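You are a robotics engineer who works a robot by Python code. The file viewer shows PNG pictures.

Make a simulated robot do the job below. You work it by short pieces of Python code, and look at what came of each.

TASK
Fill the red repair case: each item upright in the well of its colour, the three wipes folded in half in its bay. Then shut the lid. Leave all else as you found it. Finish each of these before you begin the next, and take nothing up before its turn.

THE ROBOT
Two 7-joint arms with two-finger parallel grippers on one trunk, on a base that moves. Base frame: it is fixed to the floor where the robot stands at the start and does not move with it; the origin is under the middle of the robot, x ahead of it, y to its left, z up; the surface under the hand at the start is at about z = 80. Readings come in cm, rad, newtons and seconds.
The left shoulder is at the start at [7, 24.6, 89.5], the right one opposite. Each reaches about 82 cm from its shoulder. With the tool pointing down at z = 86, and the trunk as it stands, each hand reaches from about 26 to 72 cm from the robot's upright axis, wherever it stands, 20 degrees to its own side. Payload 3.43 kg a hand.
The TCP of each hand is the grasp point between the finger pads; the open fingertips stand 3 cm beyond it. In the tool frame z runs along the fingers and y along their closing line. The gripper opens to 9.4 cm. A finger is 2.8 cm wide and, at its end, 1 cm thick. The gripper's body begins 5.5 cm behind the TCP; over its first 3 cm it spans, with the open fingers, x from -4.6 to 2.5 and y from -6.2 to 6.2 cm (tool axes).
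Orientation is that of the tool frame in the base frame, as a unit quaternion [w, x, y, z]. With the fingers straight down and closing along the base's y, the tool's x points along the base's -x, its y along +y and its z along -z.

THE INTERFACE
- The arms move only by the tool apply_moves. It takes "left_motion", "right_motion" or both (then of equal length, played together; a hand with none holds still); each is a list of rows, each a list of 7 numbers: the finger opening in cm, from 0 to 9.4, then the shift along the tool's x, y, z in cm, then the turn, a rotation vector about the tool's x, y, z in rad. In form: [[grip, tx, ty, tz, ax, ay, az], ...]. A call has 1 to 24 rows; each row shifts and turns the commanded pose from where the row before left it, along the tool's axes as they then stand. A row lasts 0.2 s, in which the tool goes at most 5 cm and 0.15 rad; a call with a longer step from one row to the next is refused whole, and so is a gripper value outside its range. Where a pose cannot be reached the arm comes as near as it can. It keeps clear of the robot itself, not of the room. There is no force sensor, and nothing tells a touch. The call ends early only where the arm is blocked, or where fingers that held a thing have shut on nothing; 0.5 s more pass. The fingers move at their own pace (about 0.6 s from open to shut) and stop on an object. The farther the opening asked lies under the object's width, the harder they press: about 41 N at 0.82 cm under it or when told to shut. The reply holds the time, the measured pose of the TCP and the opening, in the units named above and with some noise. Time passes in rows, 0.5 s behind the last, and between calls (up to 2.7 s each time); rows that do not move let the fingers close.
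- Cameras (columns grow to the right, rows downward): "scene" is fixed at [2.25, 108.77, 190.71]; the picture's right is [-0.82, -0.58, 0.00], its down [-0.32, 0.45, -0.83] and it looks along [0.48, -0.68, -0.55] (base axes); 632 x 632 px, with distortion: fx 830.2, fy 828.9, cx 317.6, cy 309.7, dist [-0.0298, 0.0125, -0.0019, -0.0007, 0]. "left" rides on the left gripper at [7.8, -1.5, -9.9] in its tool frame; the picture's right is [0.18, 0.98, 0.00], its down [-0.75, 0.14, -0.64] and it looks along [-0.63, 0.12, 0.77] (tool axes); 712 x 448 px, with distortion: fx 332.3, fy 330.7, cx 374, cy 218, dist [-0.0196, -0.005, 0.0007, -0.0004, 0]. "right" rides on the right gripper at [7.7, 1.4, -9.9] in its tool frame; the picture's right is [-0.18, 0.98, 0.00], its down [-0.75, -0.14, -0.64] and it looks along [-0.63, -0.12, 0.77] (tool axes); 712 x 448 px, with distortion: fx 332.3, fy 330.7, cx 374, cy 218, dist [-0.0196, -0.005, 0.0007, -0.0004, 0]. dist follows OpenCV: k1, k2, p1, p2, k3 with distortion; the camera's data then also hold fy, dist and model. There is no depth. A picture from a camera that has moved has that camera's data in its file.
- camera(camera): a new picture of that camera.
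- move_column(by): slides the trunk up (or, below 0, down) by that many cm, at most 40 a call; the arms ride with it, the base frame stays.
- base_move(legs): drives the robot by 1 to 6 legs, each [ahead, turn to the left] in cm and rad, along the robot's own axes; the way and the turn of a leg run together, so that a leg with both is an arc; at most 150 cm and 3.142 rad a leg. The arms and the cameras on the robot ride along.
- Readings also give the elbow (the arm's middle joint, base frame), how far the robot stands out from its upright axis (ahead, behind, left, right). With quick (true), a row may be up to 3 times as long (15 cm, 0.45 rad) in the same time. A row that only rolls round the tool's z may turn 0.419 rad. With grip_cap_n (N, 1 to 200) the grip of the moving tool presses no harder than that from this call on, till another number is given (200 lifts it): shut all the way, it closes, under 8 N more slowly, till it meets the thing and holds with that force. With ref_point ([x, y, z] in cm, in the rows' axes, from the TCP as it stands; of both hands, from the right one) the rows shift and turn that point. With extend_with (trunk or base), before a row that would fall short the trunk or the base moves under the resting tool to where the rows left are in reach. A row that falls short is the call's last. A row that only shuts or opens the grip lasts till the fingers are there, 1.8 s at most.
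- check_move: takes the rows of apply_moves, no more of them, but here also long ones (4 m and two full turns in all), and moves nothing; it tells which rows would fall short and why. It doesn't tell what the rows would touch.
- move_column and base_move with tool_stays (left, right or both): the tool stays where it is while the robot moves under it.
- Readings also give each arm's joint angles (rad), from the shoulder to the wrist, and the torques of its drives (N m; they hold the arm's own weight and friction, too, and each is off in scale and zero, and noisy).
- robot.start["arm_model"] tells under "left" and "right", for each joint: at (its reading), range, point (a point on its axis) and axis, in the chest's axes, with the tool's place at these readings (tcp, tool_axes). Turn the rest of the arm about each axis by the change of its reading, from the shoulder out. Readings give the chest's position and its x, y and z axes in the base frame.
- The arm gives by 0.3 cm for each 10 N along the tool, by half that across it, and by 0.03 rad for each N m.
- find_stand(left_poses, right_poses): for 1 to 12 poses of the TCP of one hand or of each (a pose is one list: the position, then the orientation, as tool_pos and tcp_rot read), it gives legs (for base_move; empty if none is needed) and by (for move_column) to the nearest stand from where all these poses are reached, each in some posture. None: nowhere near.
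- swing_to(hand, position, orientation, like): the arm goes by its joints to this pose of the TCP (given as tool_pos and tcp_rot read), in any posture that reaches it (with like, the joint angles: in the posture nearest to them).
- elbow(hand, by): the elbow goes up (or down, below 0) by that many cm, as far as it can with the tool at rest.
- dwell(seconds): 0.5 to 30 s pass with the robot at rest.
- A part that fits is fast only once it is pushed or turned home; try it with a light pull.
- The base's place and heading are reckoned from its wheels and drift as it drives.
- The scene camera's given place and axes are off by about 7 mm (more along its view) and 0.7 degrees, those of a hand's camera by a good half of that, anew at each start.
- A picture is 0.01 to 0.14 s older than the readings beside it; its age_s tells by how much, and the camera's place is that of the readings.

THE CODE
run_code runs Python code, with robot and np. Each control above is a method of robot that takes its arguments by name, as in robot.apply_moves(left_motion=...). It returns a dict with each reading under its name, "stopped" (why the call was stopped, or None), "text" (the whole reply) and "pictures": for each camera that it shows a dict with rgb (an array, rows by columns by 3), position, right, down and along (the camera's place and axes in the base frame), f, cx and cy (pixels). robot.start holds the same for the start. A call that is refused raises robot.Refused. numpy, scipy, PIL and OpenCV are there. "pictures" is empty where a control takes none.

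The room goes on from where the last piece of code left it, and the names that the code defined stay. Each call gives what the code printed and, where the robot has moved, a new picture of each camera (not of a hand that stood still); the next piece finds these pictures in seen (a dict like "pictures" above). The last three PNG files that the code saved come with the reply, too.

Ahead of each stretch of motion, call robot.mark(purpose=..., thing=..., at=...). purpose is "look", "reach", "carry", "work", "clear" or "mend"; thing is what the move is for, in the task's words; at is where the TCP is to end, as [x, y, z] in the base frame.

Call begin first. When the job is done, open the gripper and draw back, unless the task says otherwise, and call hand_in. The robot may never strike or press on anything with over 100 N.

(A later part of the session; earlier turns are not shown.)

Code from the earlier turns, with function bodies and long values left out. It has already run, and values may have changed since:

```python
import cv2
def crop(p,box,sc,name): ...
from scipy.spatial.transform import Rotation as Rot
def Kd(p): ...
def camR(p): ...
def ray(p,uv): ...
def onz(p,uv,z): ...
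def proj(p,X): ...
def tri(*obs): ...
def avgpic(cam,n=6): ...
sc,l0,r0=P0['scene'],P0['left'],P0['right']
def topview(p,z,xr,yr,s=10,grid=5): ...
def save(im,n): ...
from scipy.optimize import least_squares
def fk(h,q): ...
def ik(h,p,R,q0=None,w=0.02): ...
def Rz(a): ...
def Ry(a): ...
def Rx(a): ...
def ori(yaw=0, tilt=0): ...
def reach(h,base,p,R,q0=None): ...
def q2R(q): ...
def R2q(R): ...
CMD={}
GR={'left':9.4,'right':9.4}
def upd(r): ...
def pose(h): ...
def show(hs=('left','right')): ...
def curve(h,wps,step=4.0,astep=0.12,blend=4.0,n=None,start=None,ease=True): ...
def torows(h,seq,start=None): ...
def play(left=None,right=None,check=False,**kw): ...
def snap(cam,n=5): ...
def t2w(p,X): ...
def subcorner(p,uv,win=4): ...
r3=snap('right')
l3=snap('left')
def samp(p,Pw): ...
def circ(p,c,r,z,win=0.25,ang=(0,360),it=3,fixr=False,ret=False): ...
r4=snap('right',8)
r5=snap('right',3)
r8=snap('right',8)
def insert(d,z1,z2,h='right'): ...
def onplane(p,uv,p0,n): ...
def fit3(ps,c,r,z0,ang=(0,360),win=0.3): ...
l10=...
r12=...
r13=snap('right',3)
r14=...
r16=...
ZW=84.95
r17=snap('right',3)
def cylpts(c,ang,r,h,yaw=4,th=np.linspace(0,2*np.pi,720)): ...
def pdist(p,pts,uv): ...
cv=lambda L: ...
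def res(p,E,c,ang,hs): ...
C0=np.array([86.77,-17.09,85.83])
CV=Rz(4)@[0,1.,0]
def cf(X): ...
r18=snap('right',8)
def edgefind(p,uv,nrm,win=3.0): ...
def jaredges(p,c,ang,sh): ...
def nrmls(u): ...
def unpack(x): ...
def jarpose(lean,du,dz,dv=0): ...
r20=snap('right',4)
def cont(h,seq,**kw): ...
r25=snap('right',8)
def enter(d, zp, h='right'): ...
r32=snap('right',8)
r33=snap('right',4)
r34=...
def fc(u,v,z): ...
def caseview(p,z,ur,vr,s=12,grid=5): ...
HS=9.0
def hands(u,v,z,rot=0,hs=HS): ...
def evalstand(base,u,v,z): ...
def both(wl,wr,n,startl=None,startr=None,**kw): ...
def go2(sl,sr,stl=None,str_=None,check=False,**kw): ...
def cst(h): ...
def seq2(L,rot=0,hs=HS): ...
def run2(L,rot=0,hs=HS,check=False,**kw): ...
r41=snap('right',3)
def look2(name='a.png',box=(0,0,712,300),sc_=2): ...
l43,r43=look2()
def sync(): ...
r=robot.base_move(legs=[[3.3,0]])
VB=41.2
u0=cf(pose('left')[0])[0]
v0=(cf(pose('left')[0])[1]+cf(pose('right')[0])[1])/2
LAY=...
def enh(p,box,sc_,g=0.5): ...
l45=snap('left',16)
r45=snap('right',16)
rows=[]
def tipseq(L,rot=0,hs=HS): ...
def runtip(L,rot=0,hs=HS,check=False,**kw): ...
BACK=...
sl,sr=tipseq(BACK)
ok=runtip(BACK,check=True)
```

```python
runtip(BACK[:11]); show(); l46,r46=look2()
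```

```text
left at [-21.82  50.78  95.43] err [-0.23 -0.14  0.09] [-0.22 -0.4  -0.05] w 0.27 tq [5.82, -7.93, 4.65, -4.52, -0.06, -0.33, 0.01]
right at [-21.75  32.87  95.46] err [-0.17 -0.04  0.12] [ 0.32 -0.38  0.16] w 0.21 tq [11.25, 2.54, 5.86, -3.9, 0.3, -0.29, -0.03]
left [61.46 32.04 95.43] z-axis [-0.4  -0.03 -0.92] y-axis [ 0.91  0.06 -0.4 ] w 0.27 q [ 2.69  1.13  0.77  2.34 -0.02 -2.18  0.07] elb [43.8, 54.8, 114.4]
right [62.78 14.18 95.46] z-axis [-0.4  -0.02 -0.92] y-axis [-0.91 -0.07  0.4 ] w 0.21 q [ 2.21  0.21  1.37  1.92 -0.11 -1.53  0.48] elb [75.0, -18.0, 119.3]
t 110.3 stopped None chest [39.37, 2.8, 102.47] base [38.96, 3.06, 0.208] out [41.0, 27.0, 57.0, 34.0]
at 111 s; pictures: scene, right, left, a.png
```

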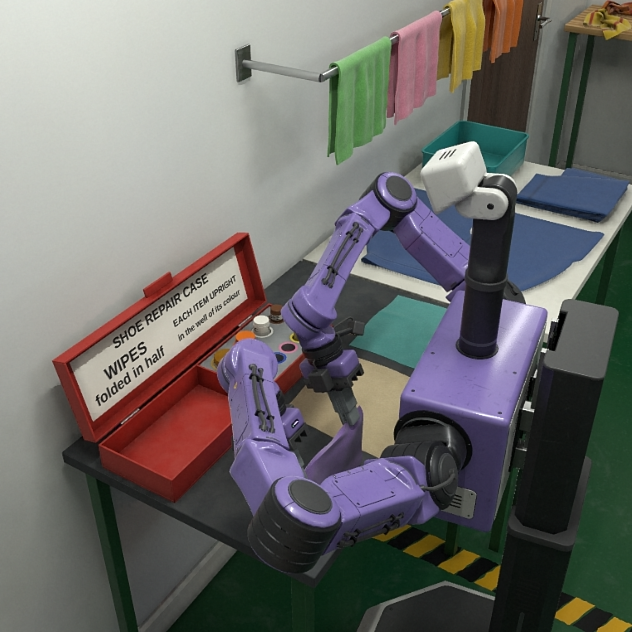

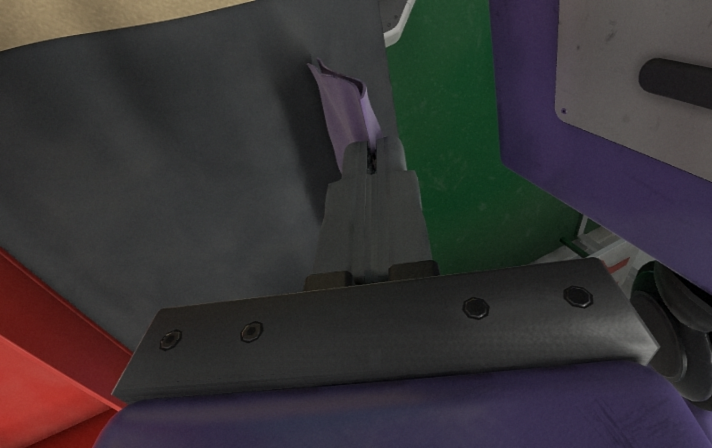

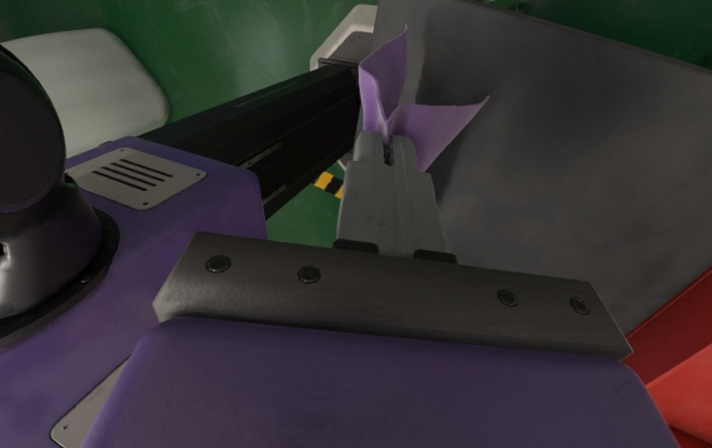

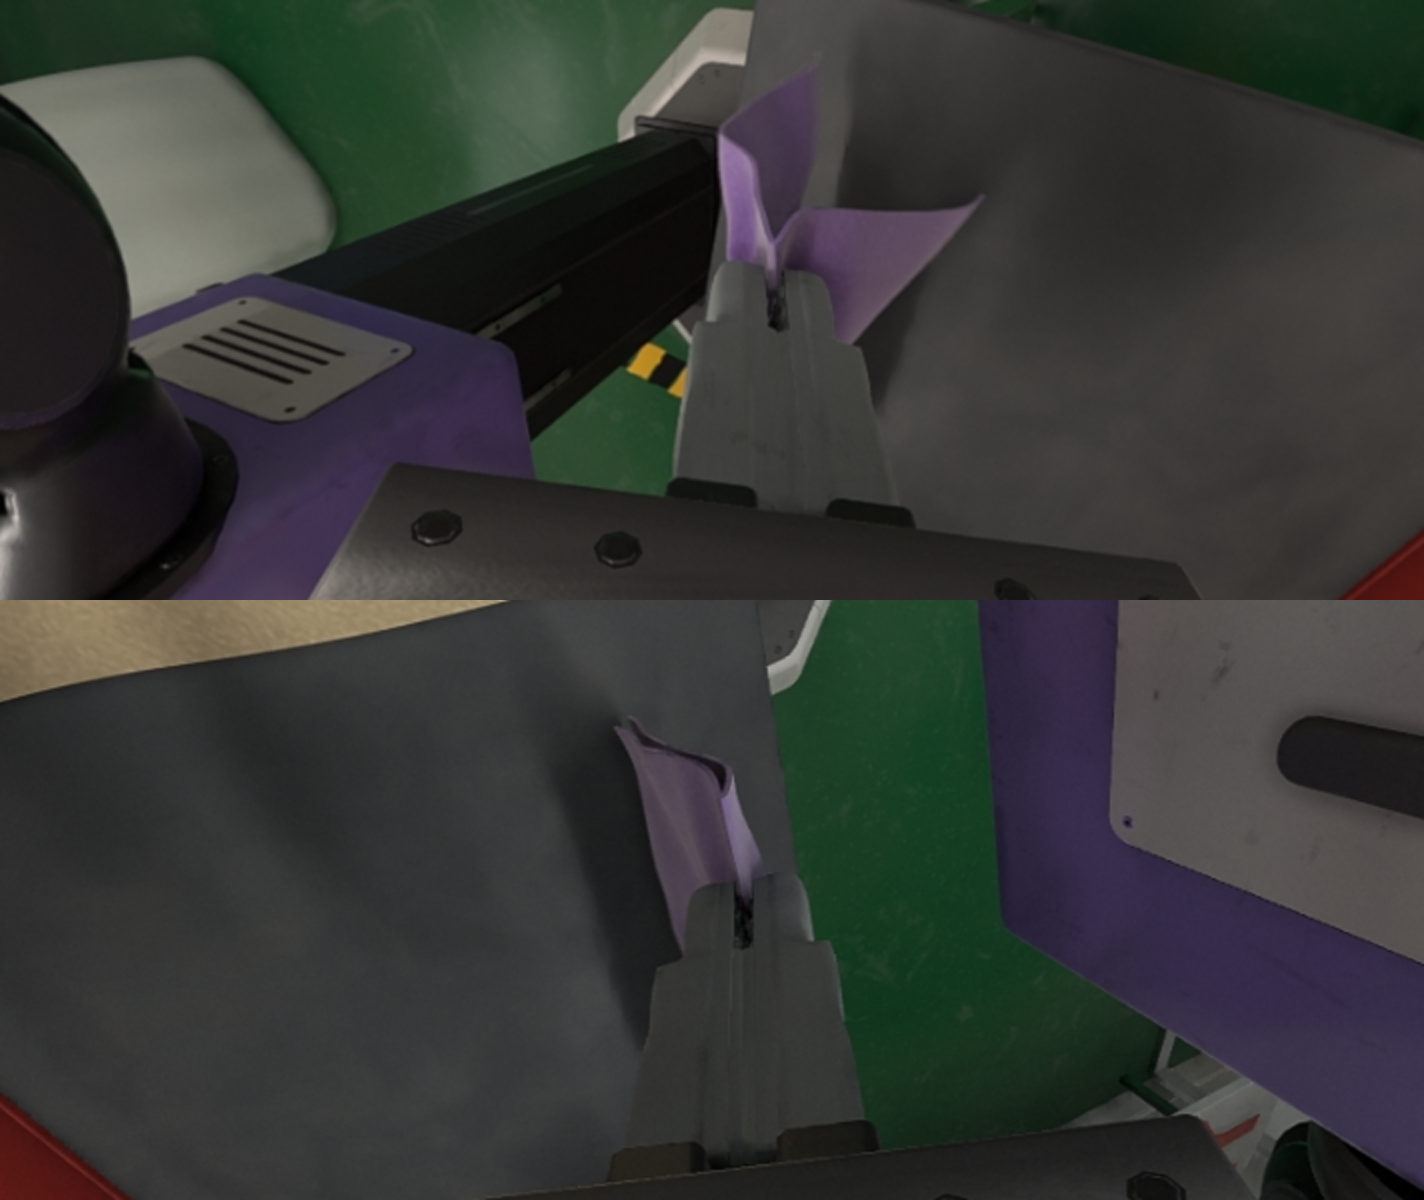

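```python
runtip(BACK[11:]); l47,r47=look2(); s47=snap('scene',3)
save(np.hstack([caseview(p,80.2,(-30,-4),(24,60),20,2) for p in(l47,r47)]),'b.png')
```

```text
left at [-10.91  50.8   84.36] err [-0.21 -0.11  0.06] [-0.19 -0.07 -0.  ] w 0.27 tq [10.34, -3.59, 5.67, -2.89, -0.42, -0.31, -0.07]
right at [-10.9   32.9   84.37] err [-0.2  -0.01  0.07] [ 0.2  -0.23  0.14] w 0.21 tq [14.46, 1.7, 6.76, -2.21, 0.09, -0.43, -0.08]
at 114 s; pictures: scene, right, left, a.png, b.png
```

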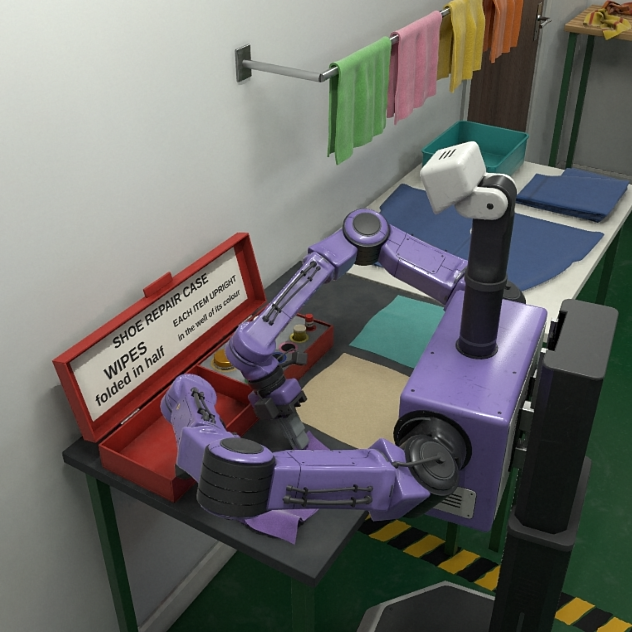

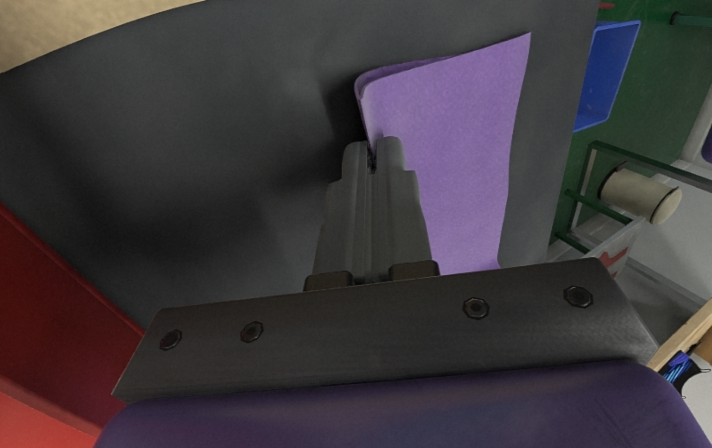

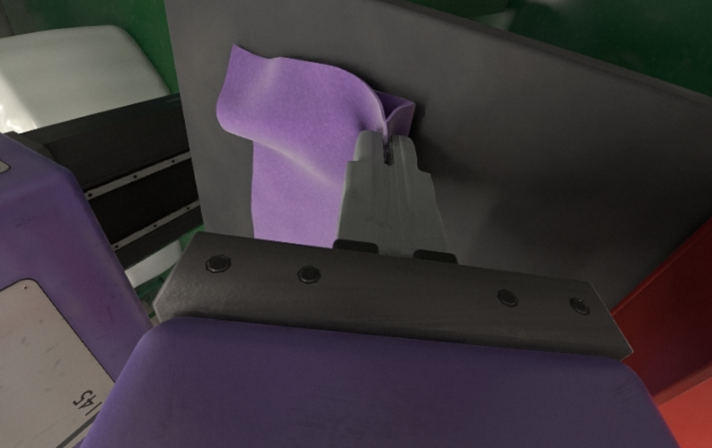

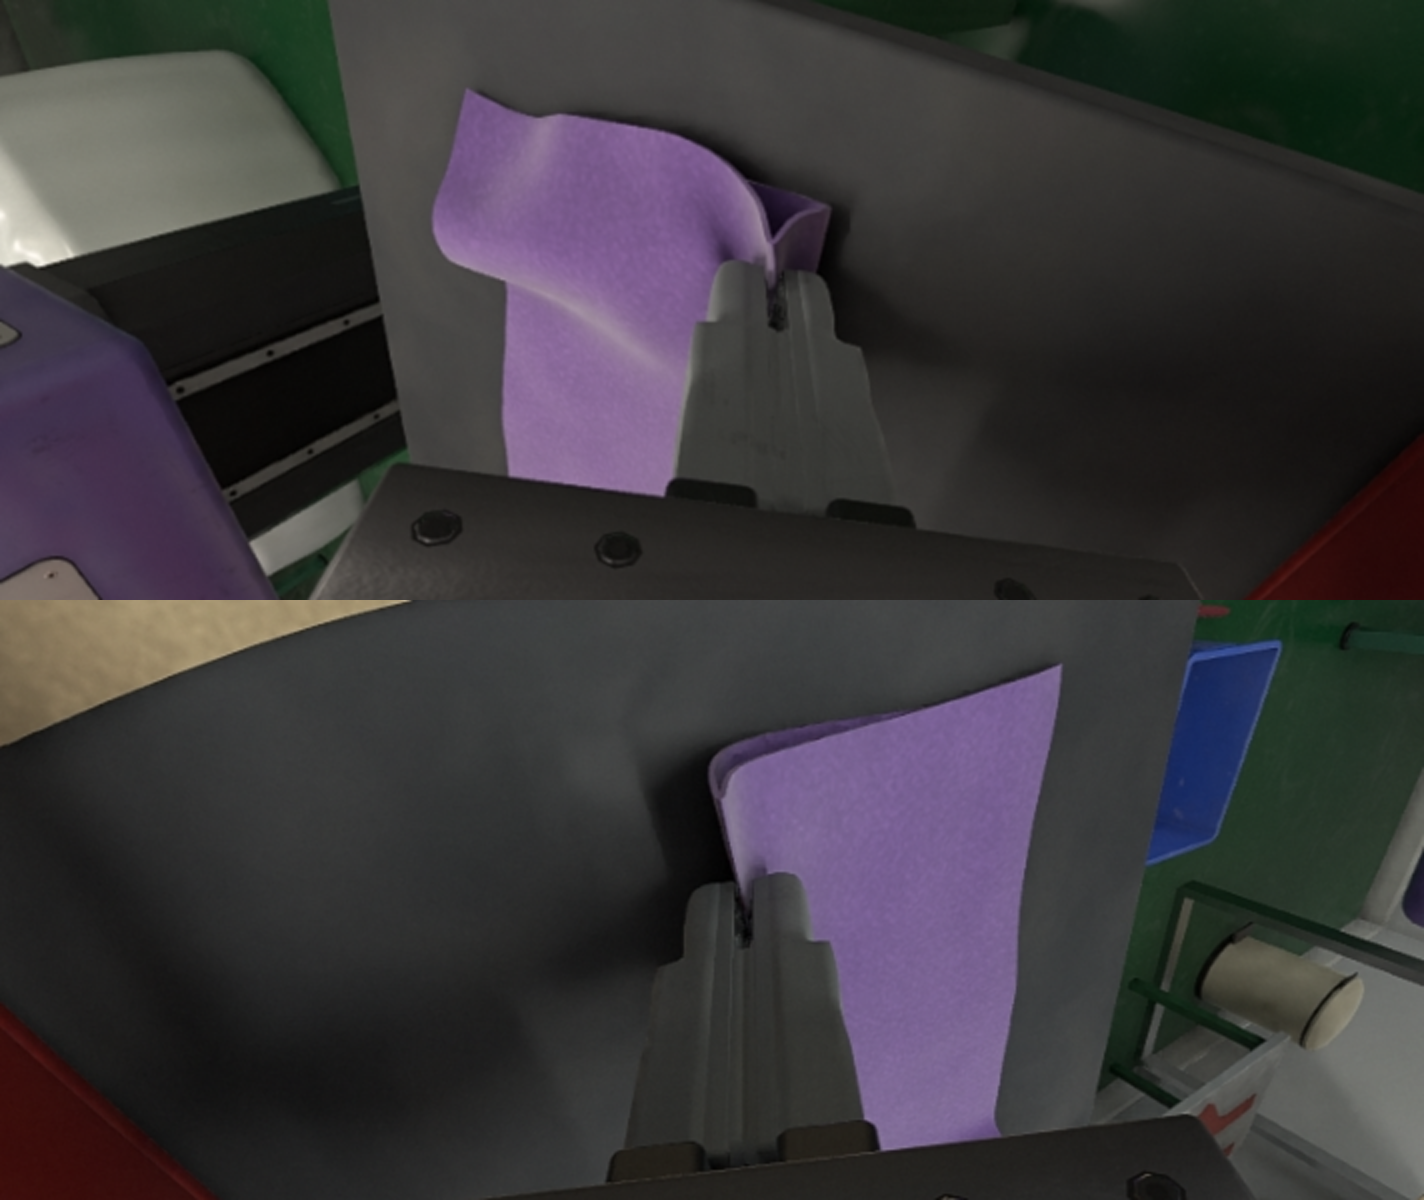

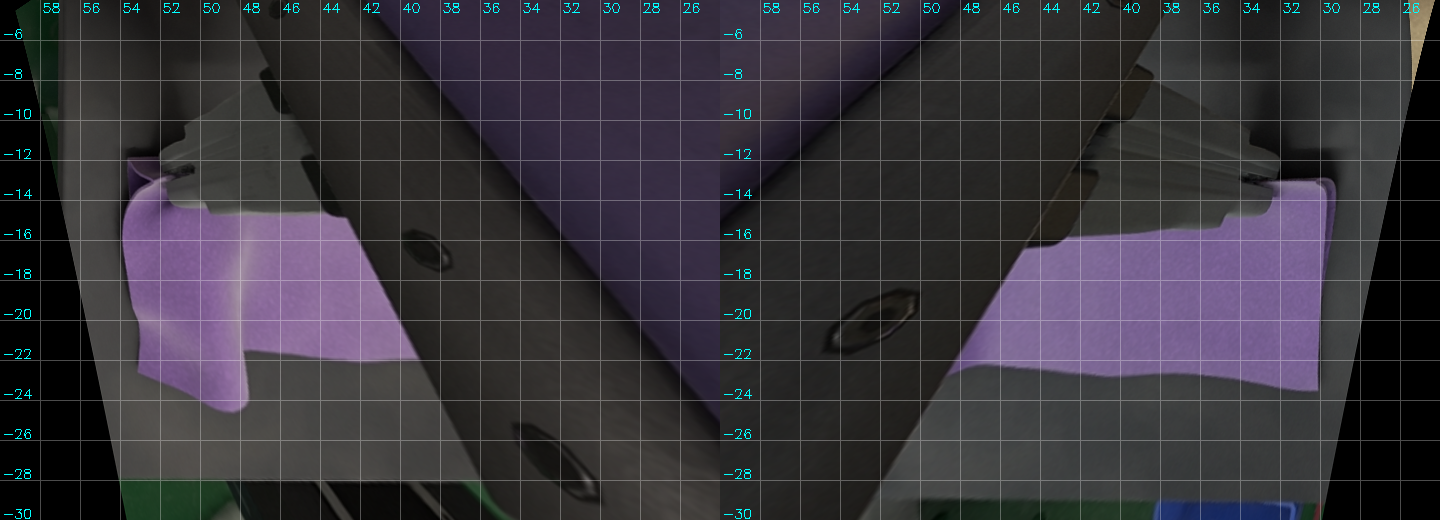

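```python
runtip([(-11.2,41.9,81.7,25,0),(-9.8,41.9,81.7,20,0),(-8.4,41.9,81.7,15,0),(-7.3,41.9,81.7,12,0)]); l48,r48=look2()
```

```text
left at [-6.77 50.78 84.74] err [-0.09 -0.13  0.11] [0.02 0.1  0.07] w 0.27 tq [10.29, -3.77, 5.68, -3.13, -0.67, -0.29, -0.08]
right at [-6.8  32.87 84.8 ] err [-0.13 -0.03  0.17] [ 0.11 -0.14  0.06] w 0.21 tq [15.59, 2.77, 6.33, -3.02, -0.13, -0.35, -0.02]
at 115 s; pictures: scene, right, left, a.png
```

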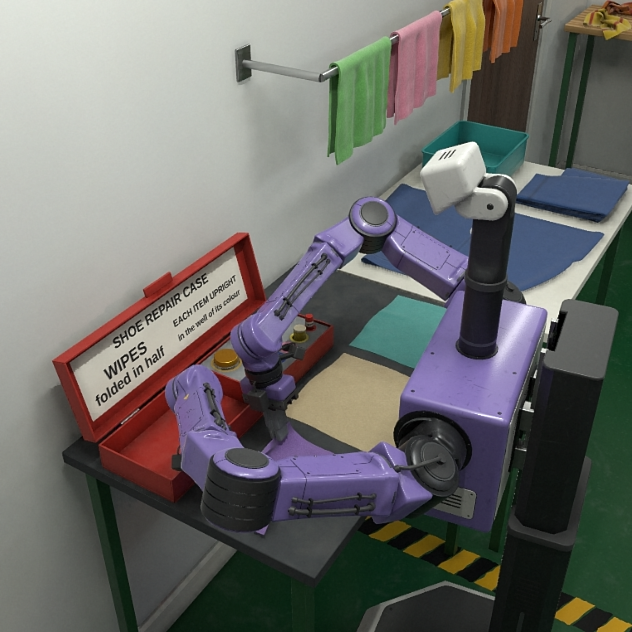

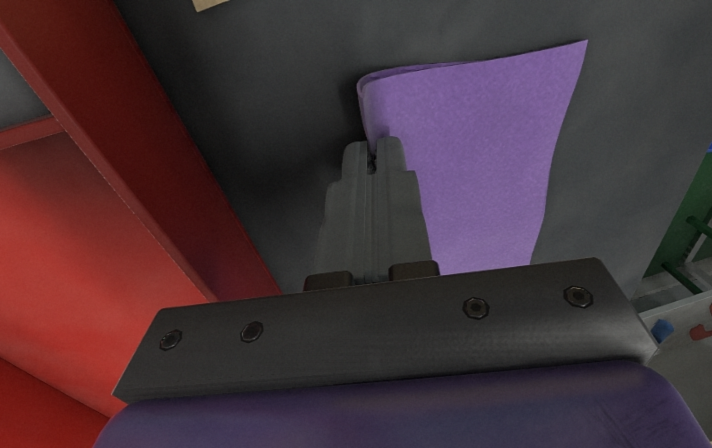

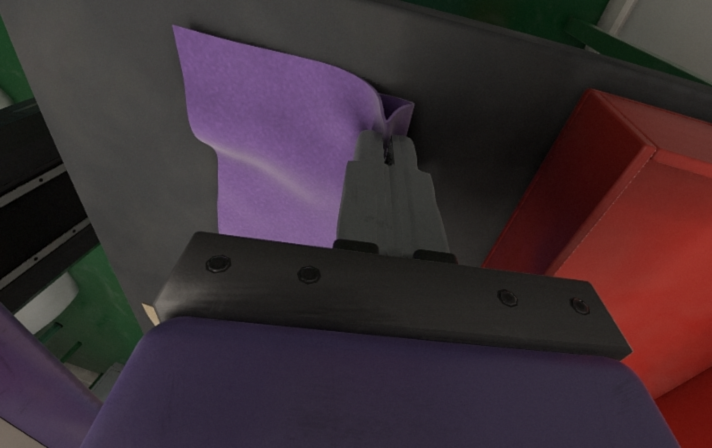

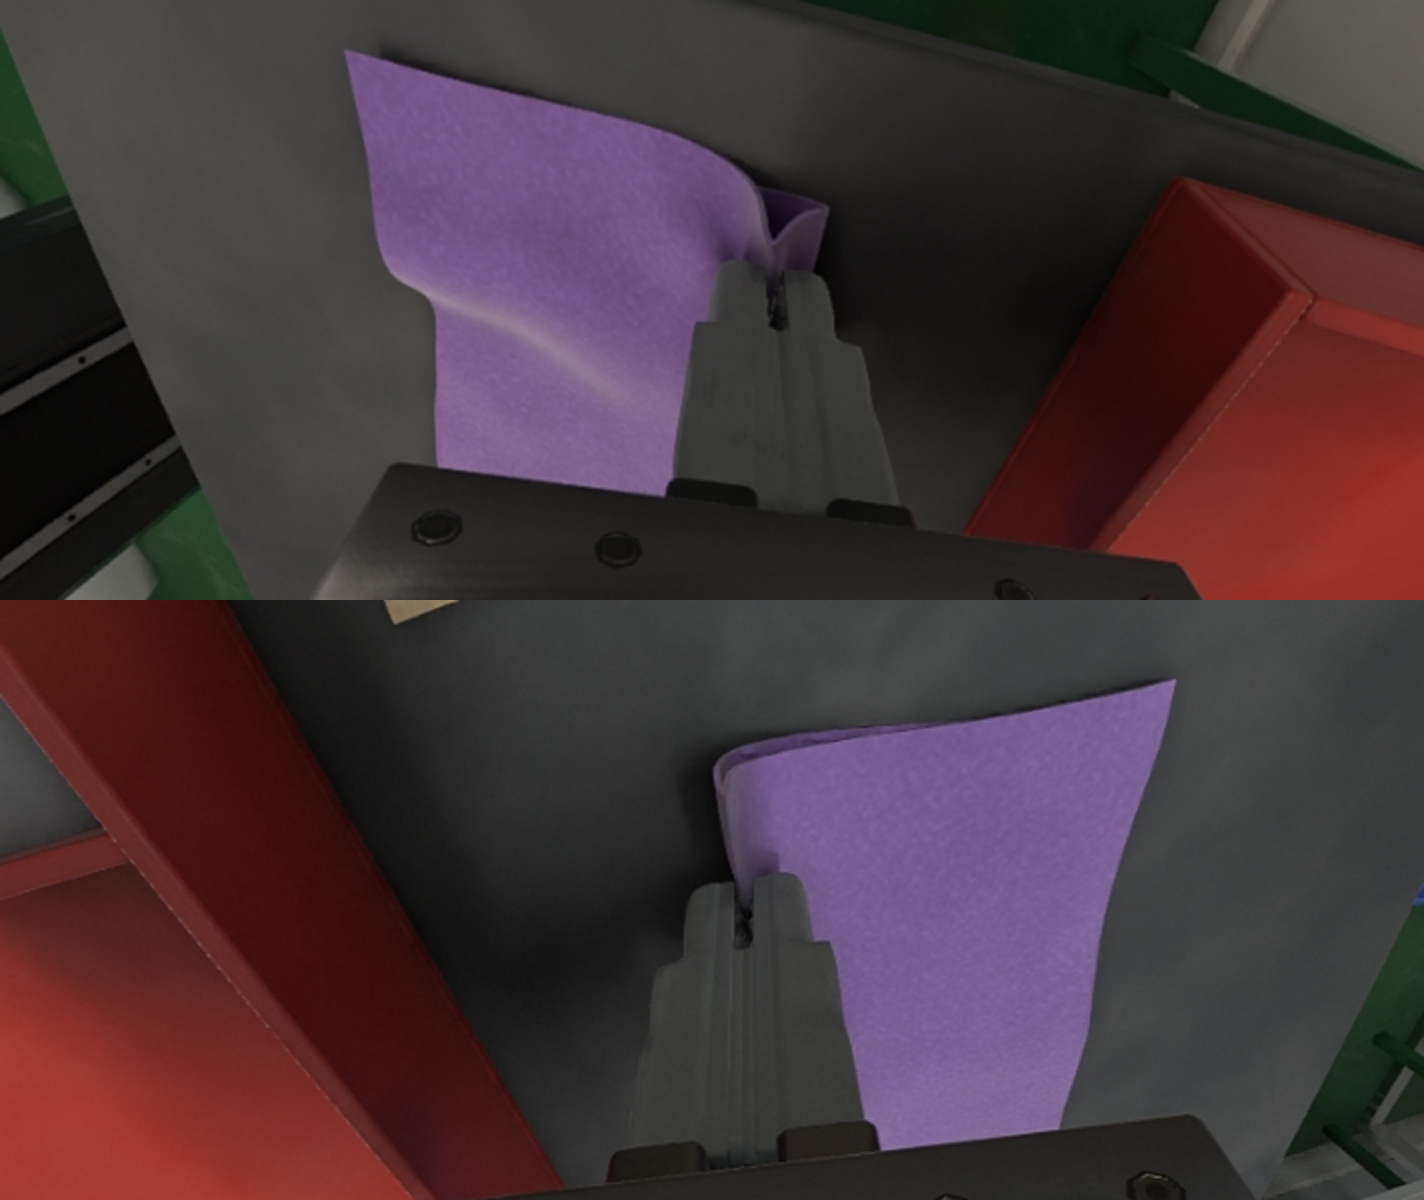

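```python
robot.mark(purpose='clear',thing='purple wipe',at=[float(v) for v in hands(-6,41.9,92)[1][0]])
runtip([(-7.3,41.9,81.7,12,2.4)]); l49,r49=look2()
print('blue flange',[cf(onz(l45,uv,79.9)) for uv in((498,216),(506,213),(514,213))])
def gapray(p,px,row_u=17.45):
    v=58-px/22.; X=fc(row_u,v,85.8); o=p['position']; d=X-o
    return cf(o),cf(X)
import matplotlib; matplotlib.use('Agg'); import matplotlib.pyplot as plt
plt.figure(figsize=(14,5))
SI={'b':[(r8,345,400),(r12,385,428),(r43,318,362),(l45,147,180)],'g':[(r12,578,615),(r13,580,625),(r16,608,660),(r17,612,660),(r20,600,648),(r3,640,690),(r45,610,625)],'m':[(r12,985,1025),(r13,990,1025),(r14,1160,1215)]}
for c,L in SI.items():
    for p,a,b in L:
        for px in(a,b):
            o,X=gapray(p,px); d=X-o; t=(79.7-o[2])/d[2]; E=o+d*t
            plt.plot([X[1],E[1]],[X[0],E[0]],c)
plt.xlim(58,0); plt.ylim(16,31); plt.gca().set_aspect('equal'); plt.grid(); plt.savefig('b.png',dpi=90)
print('table back',cf(onz(l45,(704,66),79.8)),cf(onz(r14,(146,214),79.7)),cf(onz(r14,(400,181),79.7)),cf(onz(r34,(106,159),79.7)))
```

```text
left at [-6.83 50.9  84.73] err [-0.15 -0.01  0.1 ] [-0.14  0.09  0.09] w 2.37 tq [10.94, -3.8, 6.17, -1.68, 0.01, -0.02, -0.03]
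right at [-6.78 32.87 84.79] err [-0.11 -0.03  0.16] [ 0.11 -0.3   0.06] w 2.42 tq [15.4, 1.81, 7.42, -3.14, 0.09, -0.03, -0.04]
blue flange [array([20.93, 46.92, 79.9 ]), array([21.29, 47.22, 79.9 ]), array([21.75, 47.3 , 79.9 ])]
Traceback (most recent call last):
  File "code63", line 8, in <module>
    import matplotlib; matplotlib.use('Agg'); import matplotlib.pyplot as plt
    ^^^^^^^^^^^^^^^^^
ModuleNotFoundError: No module named 'matplotlib'
at 116 s; pictures: scene, right, left, a.png
```

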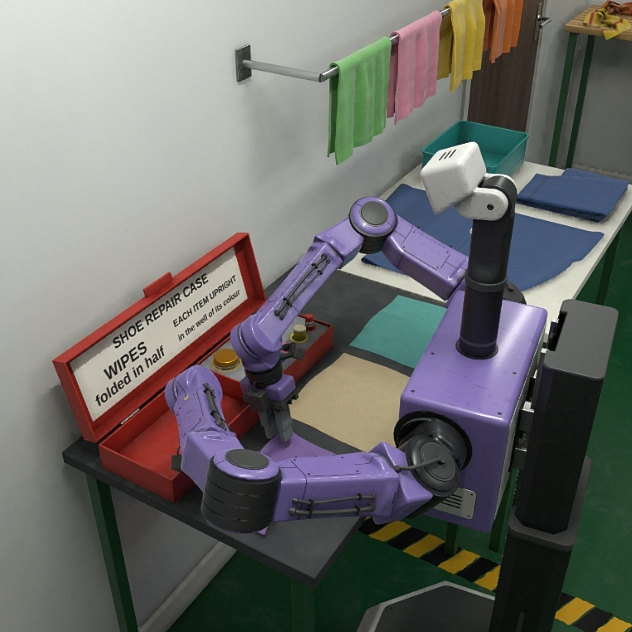

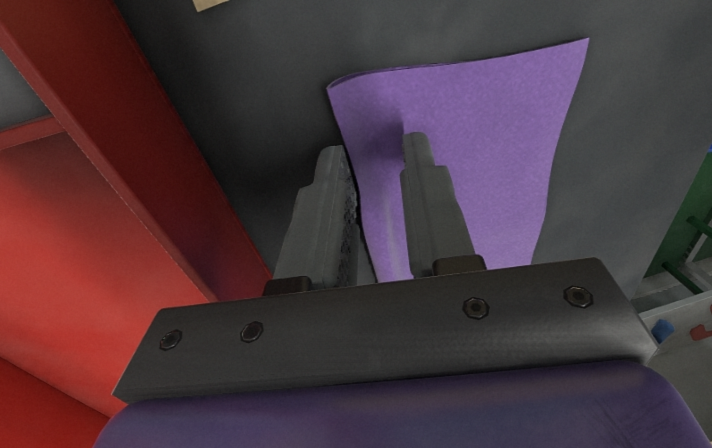

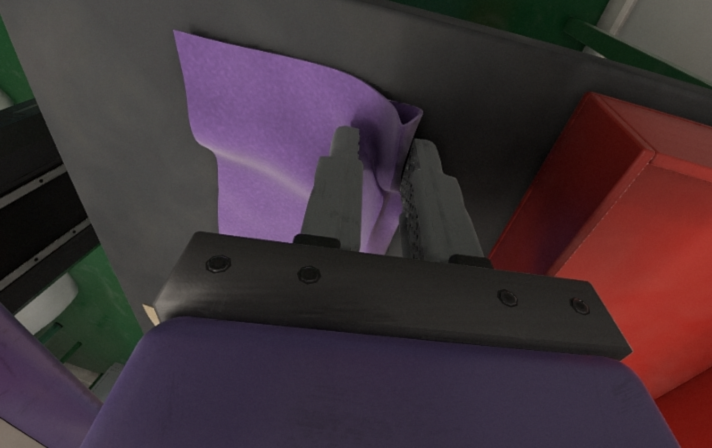

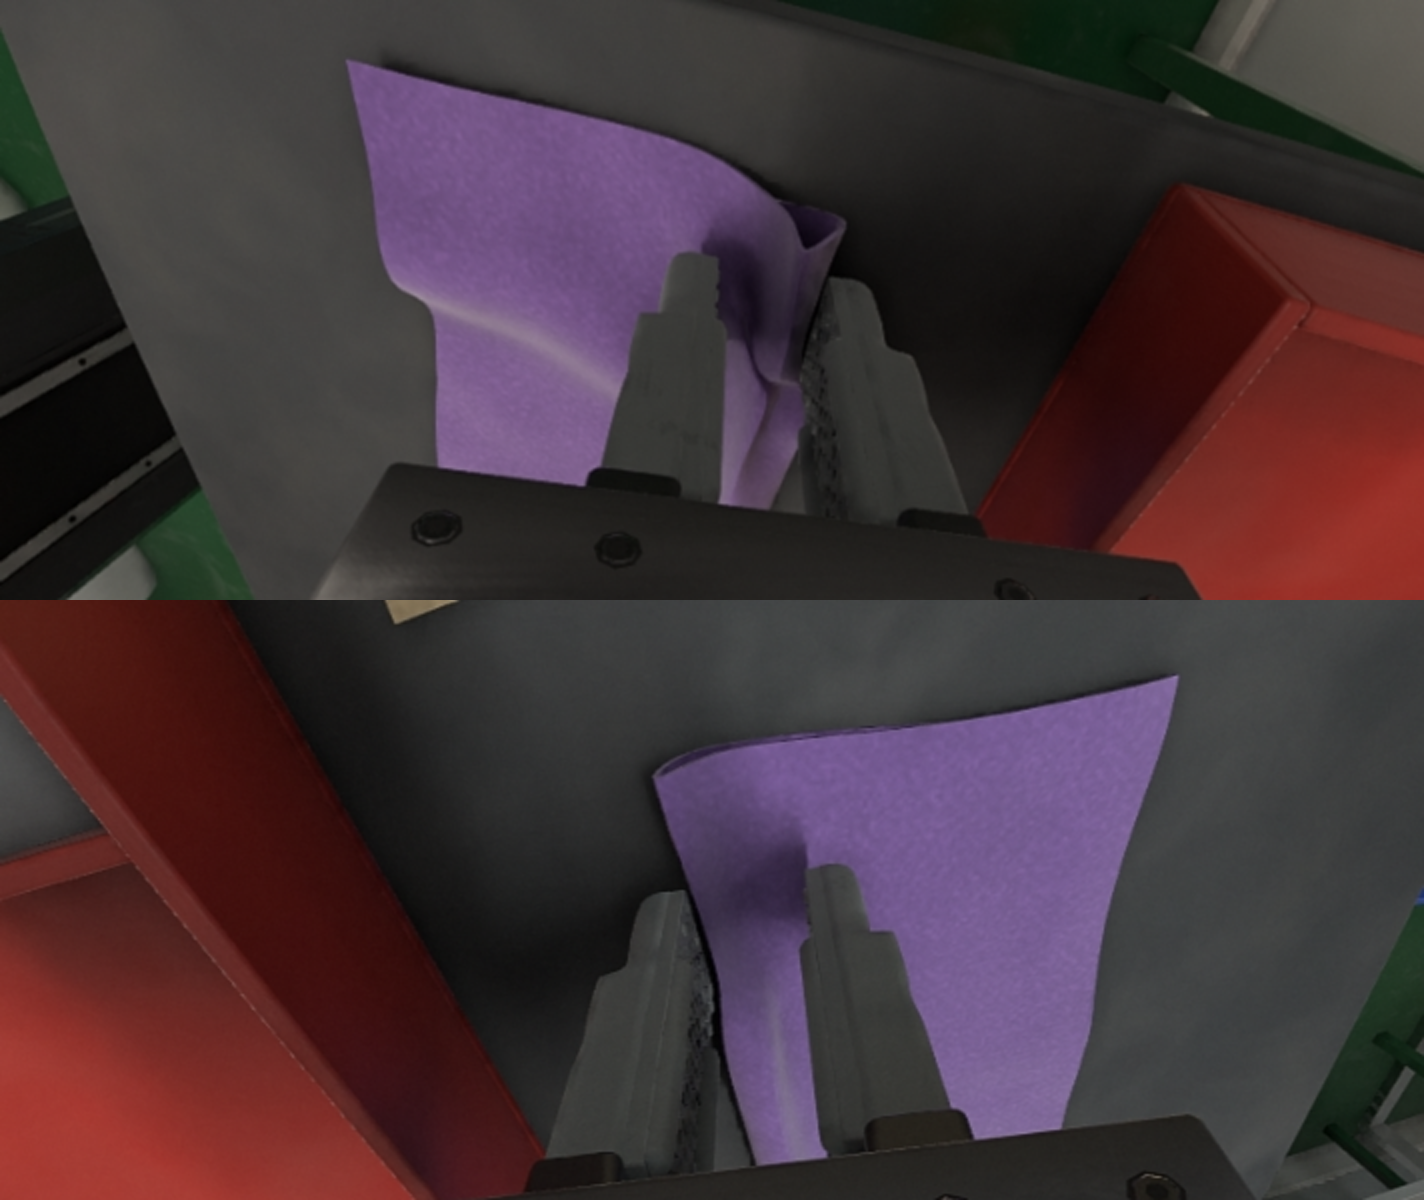

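```python
im=np.full((16*22,60*22,3),255,np.uint8)
px=lambda X:(int((59-X[1])*22),int((32-X[0])*22))
for u in range(16,32,2): cv2.line(im,px((u,59)),px((u,-1)),(220,220,220),1); cv2.putText(im,str(u),px((u,59)),0,0.4,(0,0,0),1)
for v in range(0,58,2): cv2.line(im,px((16,v)),px((32,v)),(220,220,220),1); cv2.putText(im,str(v),px((31.3,v)),0,0.4,(0,0,0),1)
SI={(0,0,255):[(r8,345,400),(r12,385,428),(r43,318,362),(l45,147,180)],(0,150,0):[(r12,578,615),(r13,580,625),(r16,608,660),(r17,612,660),(r20,600,648),(r3,640,690),(r45,610,625)],(255,0,200):[(r12,985,1025),(r13,990,1025),(r14,1160,1215)]}
for c,L in SI.items():
    for p,a,b in L:
        for q_ in(a,b):
            o,X=gapray(p,q_); d=X-o; E=o+d*(79.7-o[2])/d[2]
            if E[0]>32: E=X+(E-X)*(32-X[0])/(E[0]-X[0])
            cv2.line(im,px(X),px(E),c,1)
save(im,'a.png')
print('table back',cf(onz(l45,(704,66),79.8)),cf(onz(r14,(146,214),79.7)),cf(onz(r14,(400,181),79.7)),cf(onz(r34,(106,159),79.7)))
print('wall',cf(onz(l3,(420,95),0)),cf(onz(l3,(700,152),0)),cf(onz(l3,(420,86),0)),cf(onz(l10,(365,70),0)))
save(np.hstack([enh(l10,(0,150,160,230),5,0.8),enh(l0,(0,330,160,410),5,0.8)]),'b.png')
save(enh(sc,(125,255,195,315),12,0.8),'c.png')
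```

```text
table back [26.41 56.56 79.8 ] [ 26.29 -29.12  79.7 ] [27.01 -7.32 79.7 ] [ 26.69 -29.11  79.7 ]
wall [30.39 73.93  0.  ] [ 30.58 207.41   0.  ] [26.94 72.98  0.  ] [28.63 62.57  0.  ]
at 116 s; pictures: a.png, b.png, c.png
```

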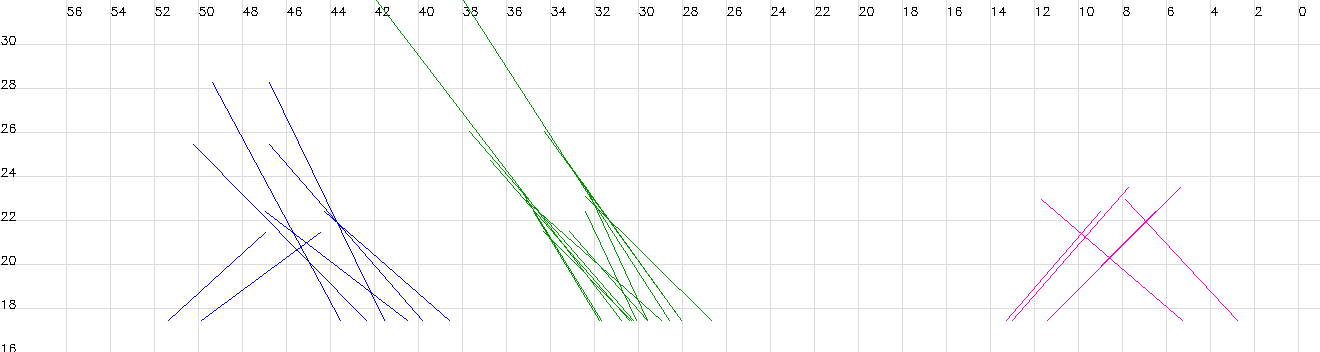

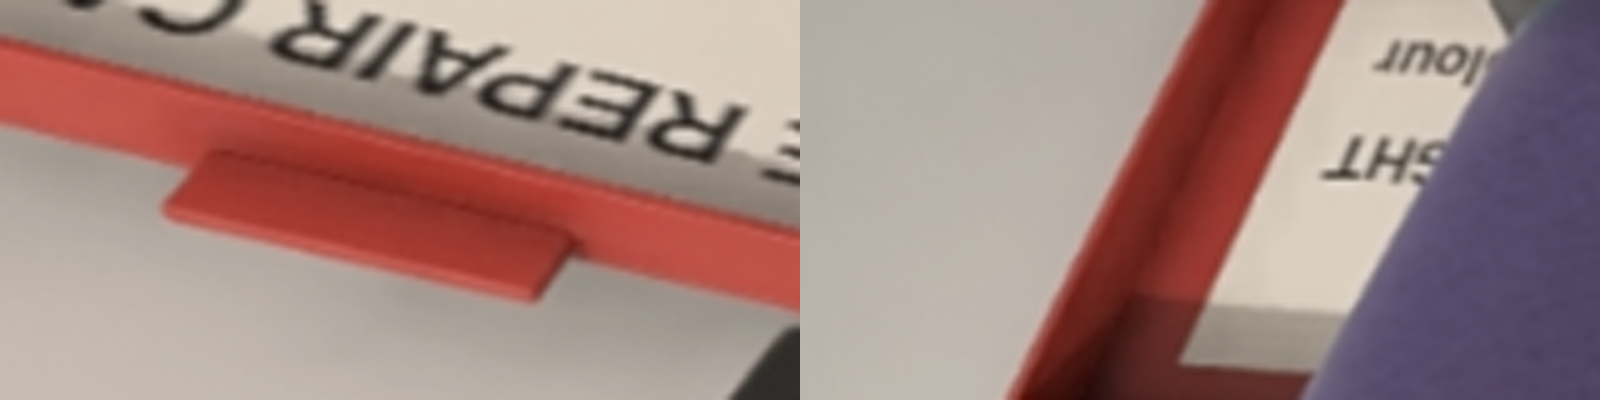

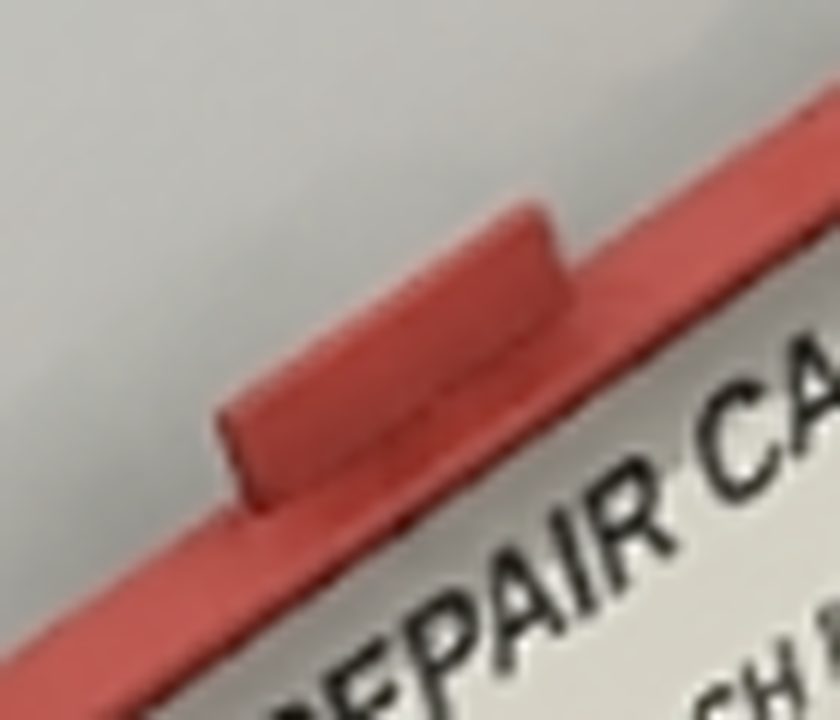

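```python
# scene calibration on known points (wells, case corners, wipe corners)
KP=[];KU=[]
for c,r_ in(((91.07,-14.04),1.51),((90.76,-9.72),2.02),((90.47,-5.33),2.02),((90.18,-0.95),2.02),((98.8,-6.92),2.42),((98.4,-0.64),2.82),((97.88,6.38),3.22)):
    g=onz(sc,proj(sc,[c[0],c[1],ZW])+0,ZW)
    KP.append([c[0],c[1],ZW])
KU=[(309.4,327.7),(299.4,337.4),(288.4,347.5),(277,357.8),(262.3,331.5),(245.7,345.8),(226.6,362.5)]
KU=[proj(sc,np.r_[circ(sc,onz(sc,np.array(u)-0.5,ZW),r_,ZW,0.3)[:2],ZW]) for u,r_ in zip(KU,(1.51,2.02,2.02,2.02,2.42,2.82,3.22))]
for X,uv in((fc(0,0,85.8),(333,325.2)),(fc(0,55.6,85.8),(172.5,480.5)),(fc(17.1,55.6,85.8),(98.5,445.3)),(fc(17.1,0,85.7),(268.7,303.3)),(fc(0,55.6,79.8),(175,502)),
   (fc(-27.9,54.7,79.9),(313,563.5)),(fc(-28.1,29.8,79.9),(381,472)),(fc(-3.0,54.5,79.9),(193,505)),(fc(-2.8,29.6,79.9),(269.5,425.3)),(fc(-27.7,27,79.9),(387,462)),(fc(-28.2,-26.8,79.9),(494,324))):
    KP.append(X);KU.append(uv)
KP=np.array(KP);KU=np.array(KU)
def adj(p,x):
    q=dict(p); R=Rot.from_rotvec(x[3:]).as_matrix(); q['position']=p['position']+x[:3]
    for k in('right','down','along'): q[k]=R@p[k]
    return q
so=least_squares(lambda x:np.r_[(proj(adj(sc,x),KP)-KU).ravel()/0.6,x[:3]/0.8,x[3:]/0.012],np.zeros(6),loss='soft_l1'); XS=so.x
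print(XS[:3],np.degrees(XS[3:]),np.round(so.fun[:-6]*0.6,1)); scc=adj(sc,XS)
save(enh(sc,(120,520,270,632),7,0.7),'a.png')
Lp=fc(0,55.6,0)
print('lid left side',[cf(onplane(scc,uv,Lp,CV)) for uv in((95.5,442),(66.3,362.7),(52,361),(84,438.5))])
print('lid right side',[cf(onplane(scc,uv,C0,CV)) for uv in((248.3,232.8),(237,232.5),(266,301))])
for vv in(31.3,31.8,32.3):
    print('tab',vv,[cf(onplane(scc,uv,fc(0,vv,0),CV)) for uv in((143.5,288.8),(146.5,297.3))],[cf(onplane(scc,uv,fc(0,55.6-vv,0),CV)) for uv in((169.8,271.5),(172.3,279))])
s50=snap('scene',6); save(enh(s50,(340,540,632,632),4,0.7),'b.png')
```

```text
[-0.1  -0.1  -0.24] [ 0.22 -0.03 -0.13] [-0.1  0.5 -0.1  0.1 -0.2  0.6 -0.1  0.2 -0.   0.1 -0.1  0.  -0.   0.3 -0.3 -1.2 -0.2 -1.6  1.1 -1.1 -0.  -0.5  0.7  1.  -1.5  0.4  1.3 -0.  -0.3  0.1  0.3
 -0.5  0.3  0.1 -0.1 -0.1]
lid left side [array([18.1 , 55.6 , 85.87]), array([ 21.47,  55.6 , 102.9 ]), array([ 25.23,  55.6 , 101.8 ]), array([21.11, 55.6 , 85.31])]
lid right side [array([ 21.81,   0.  , 102.69]), array([ 24.94,   0.  , 101.9 ]), array([17.83, -0.  , 85.94])]
tab 31.3 [array([ 24.81,  31.3 , 103.93]), array([ 24.32,  31.3 , 102.11])] [array([ 23.88,  24.3 , 104.56]), array([ 23.44,  24.3 , 102.93])]
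tab 31.8 [array([ 24.3 ,  31.8 , 104.37]), array([ 23.82,  31.8 , 102.55])] [array([ 24.34,  23.8 , 104.16]), array([ 23.91,  23.8 , 102.52])]
tab 32.3 [array([ 23.8,  32.3, 104.8]), array([ 23.32,  32.3 , 102.99])] [array([ 24.81,  23.3 , 103.76]), array([ 24.37,  23.3 , 102.11])]
at 116 s; pictures: a.png, b.png
```

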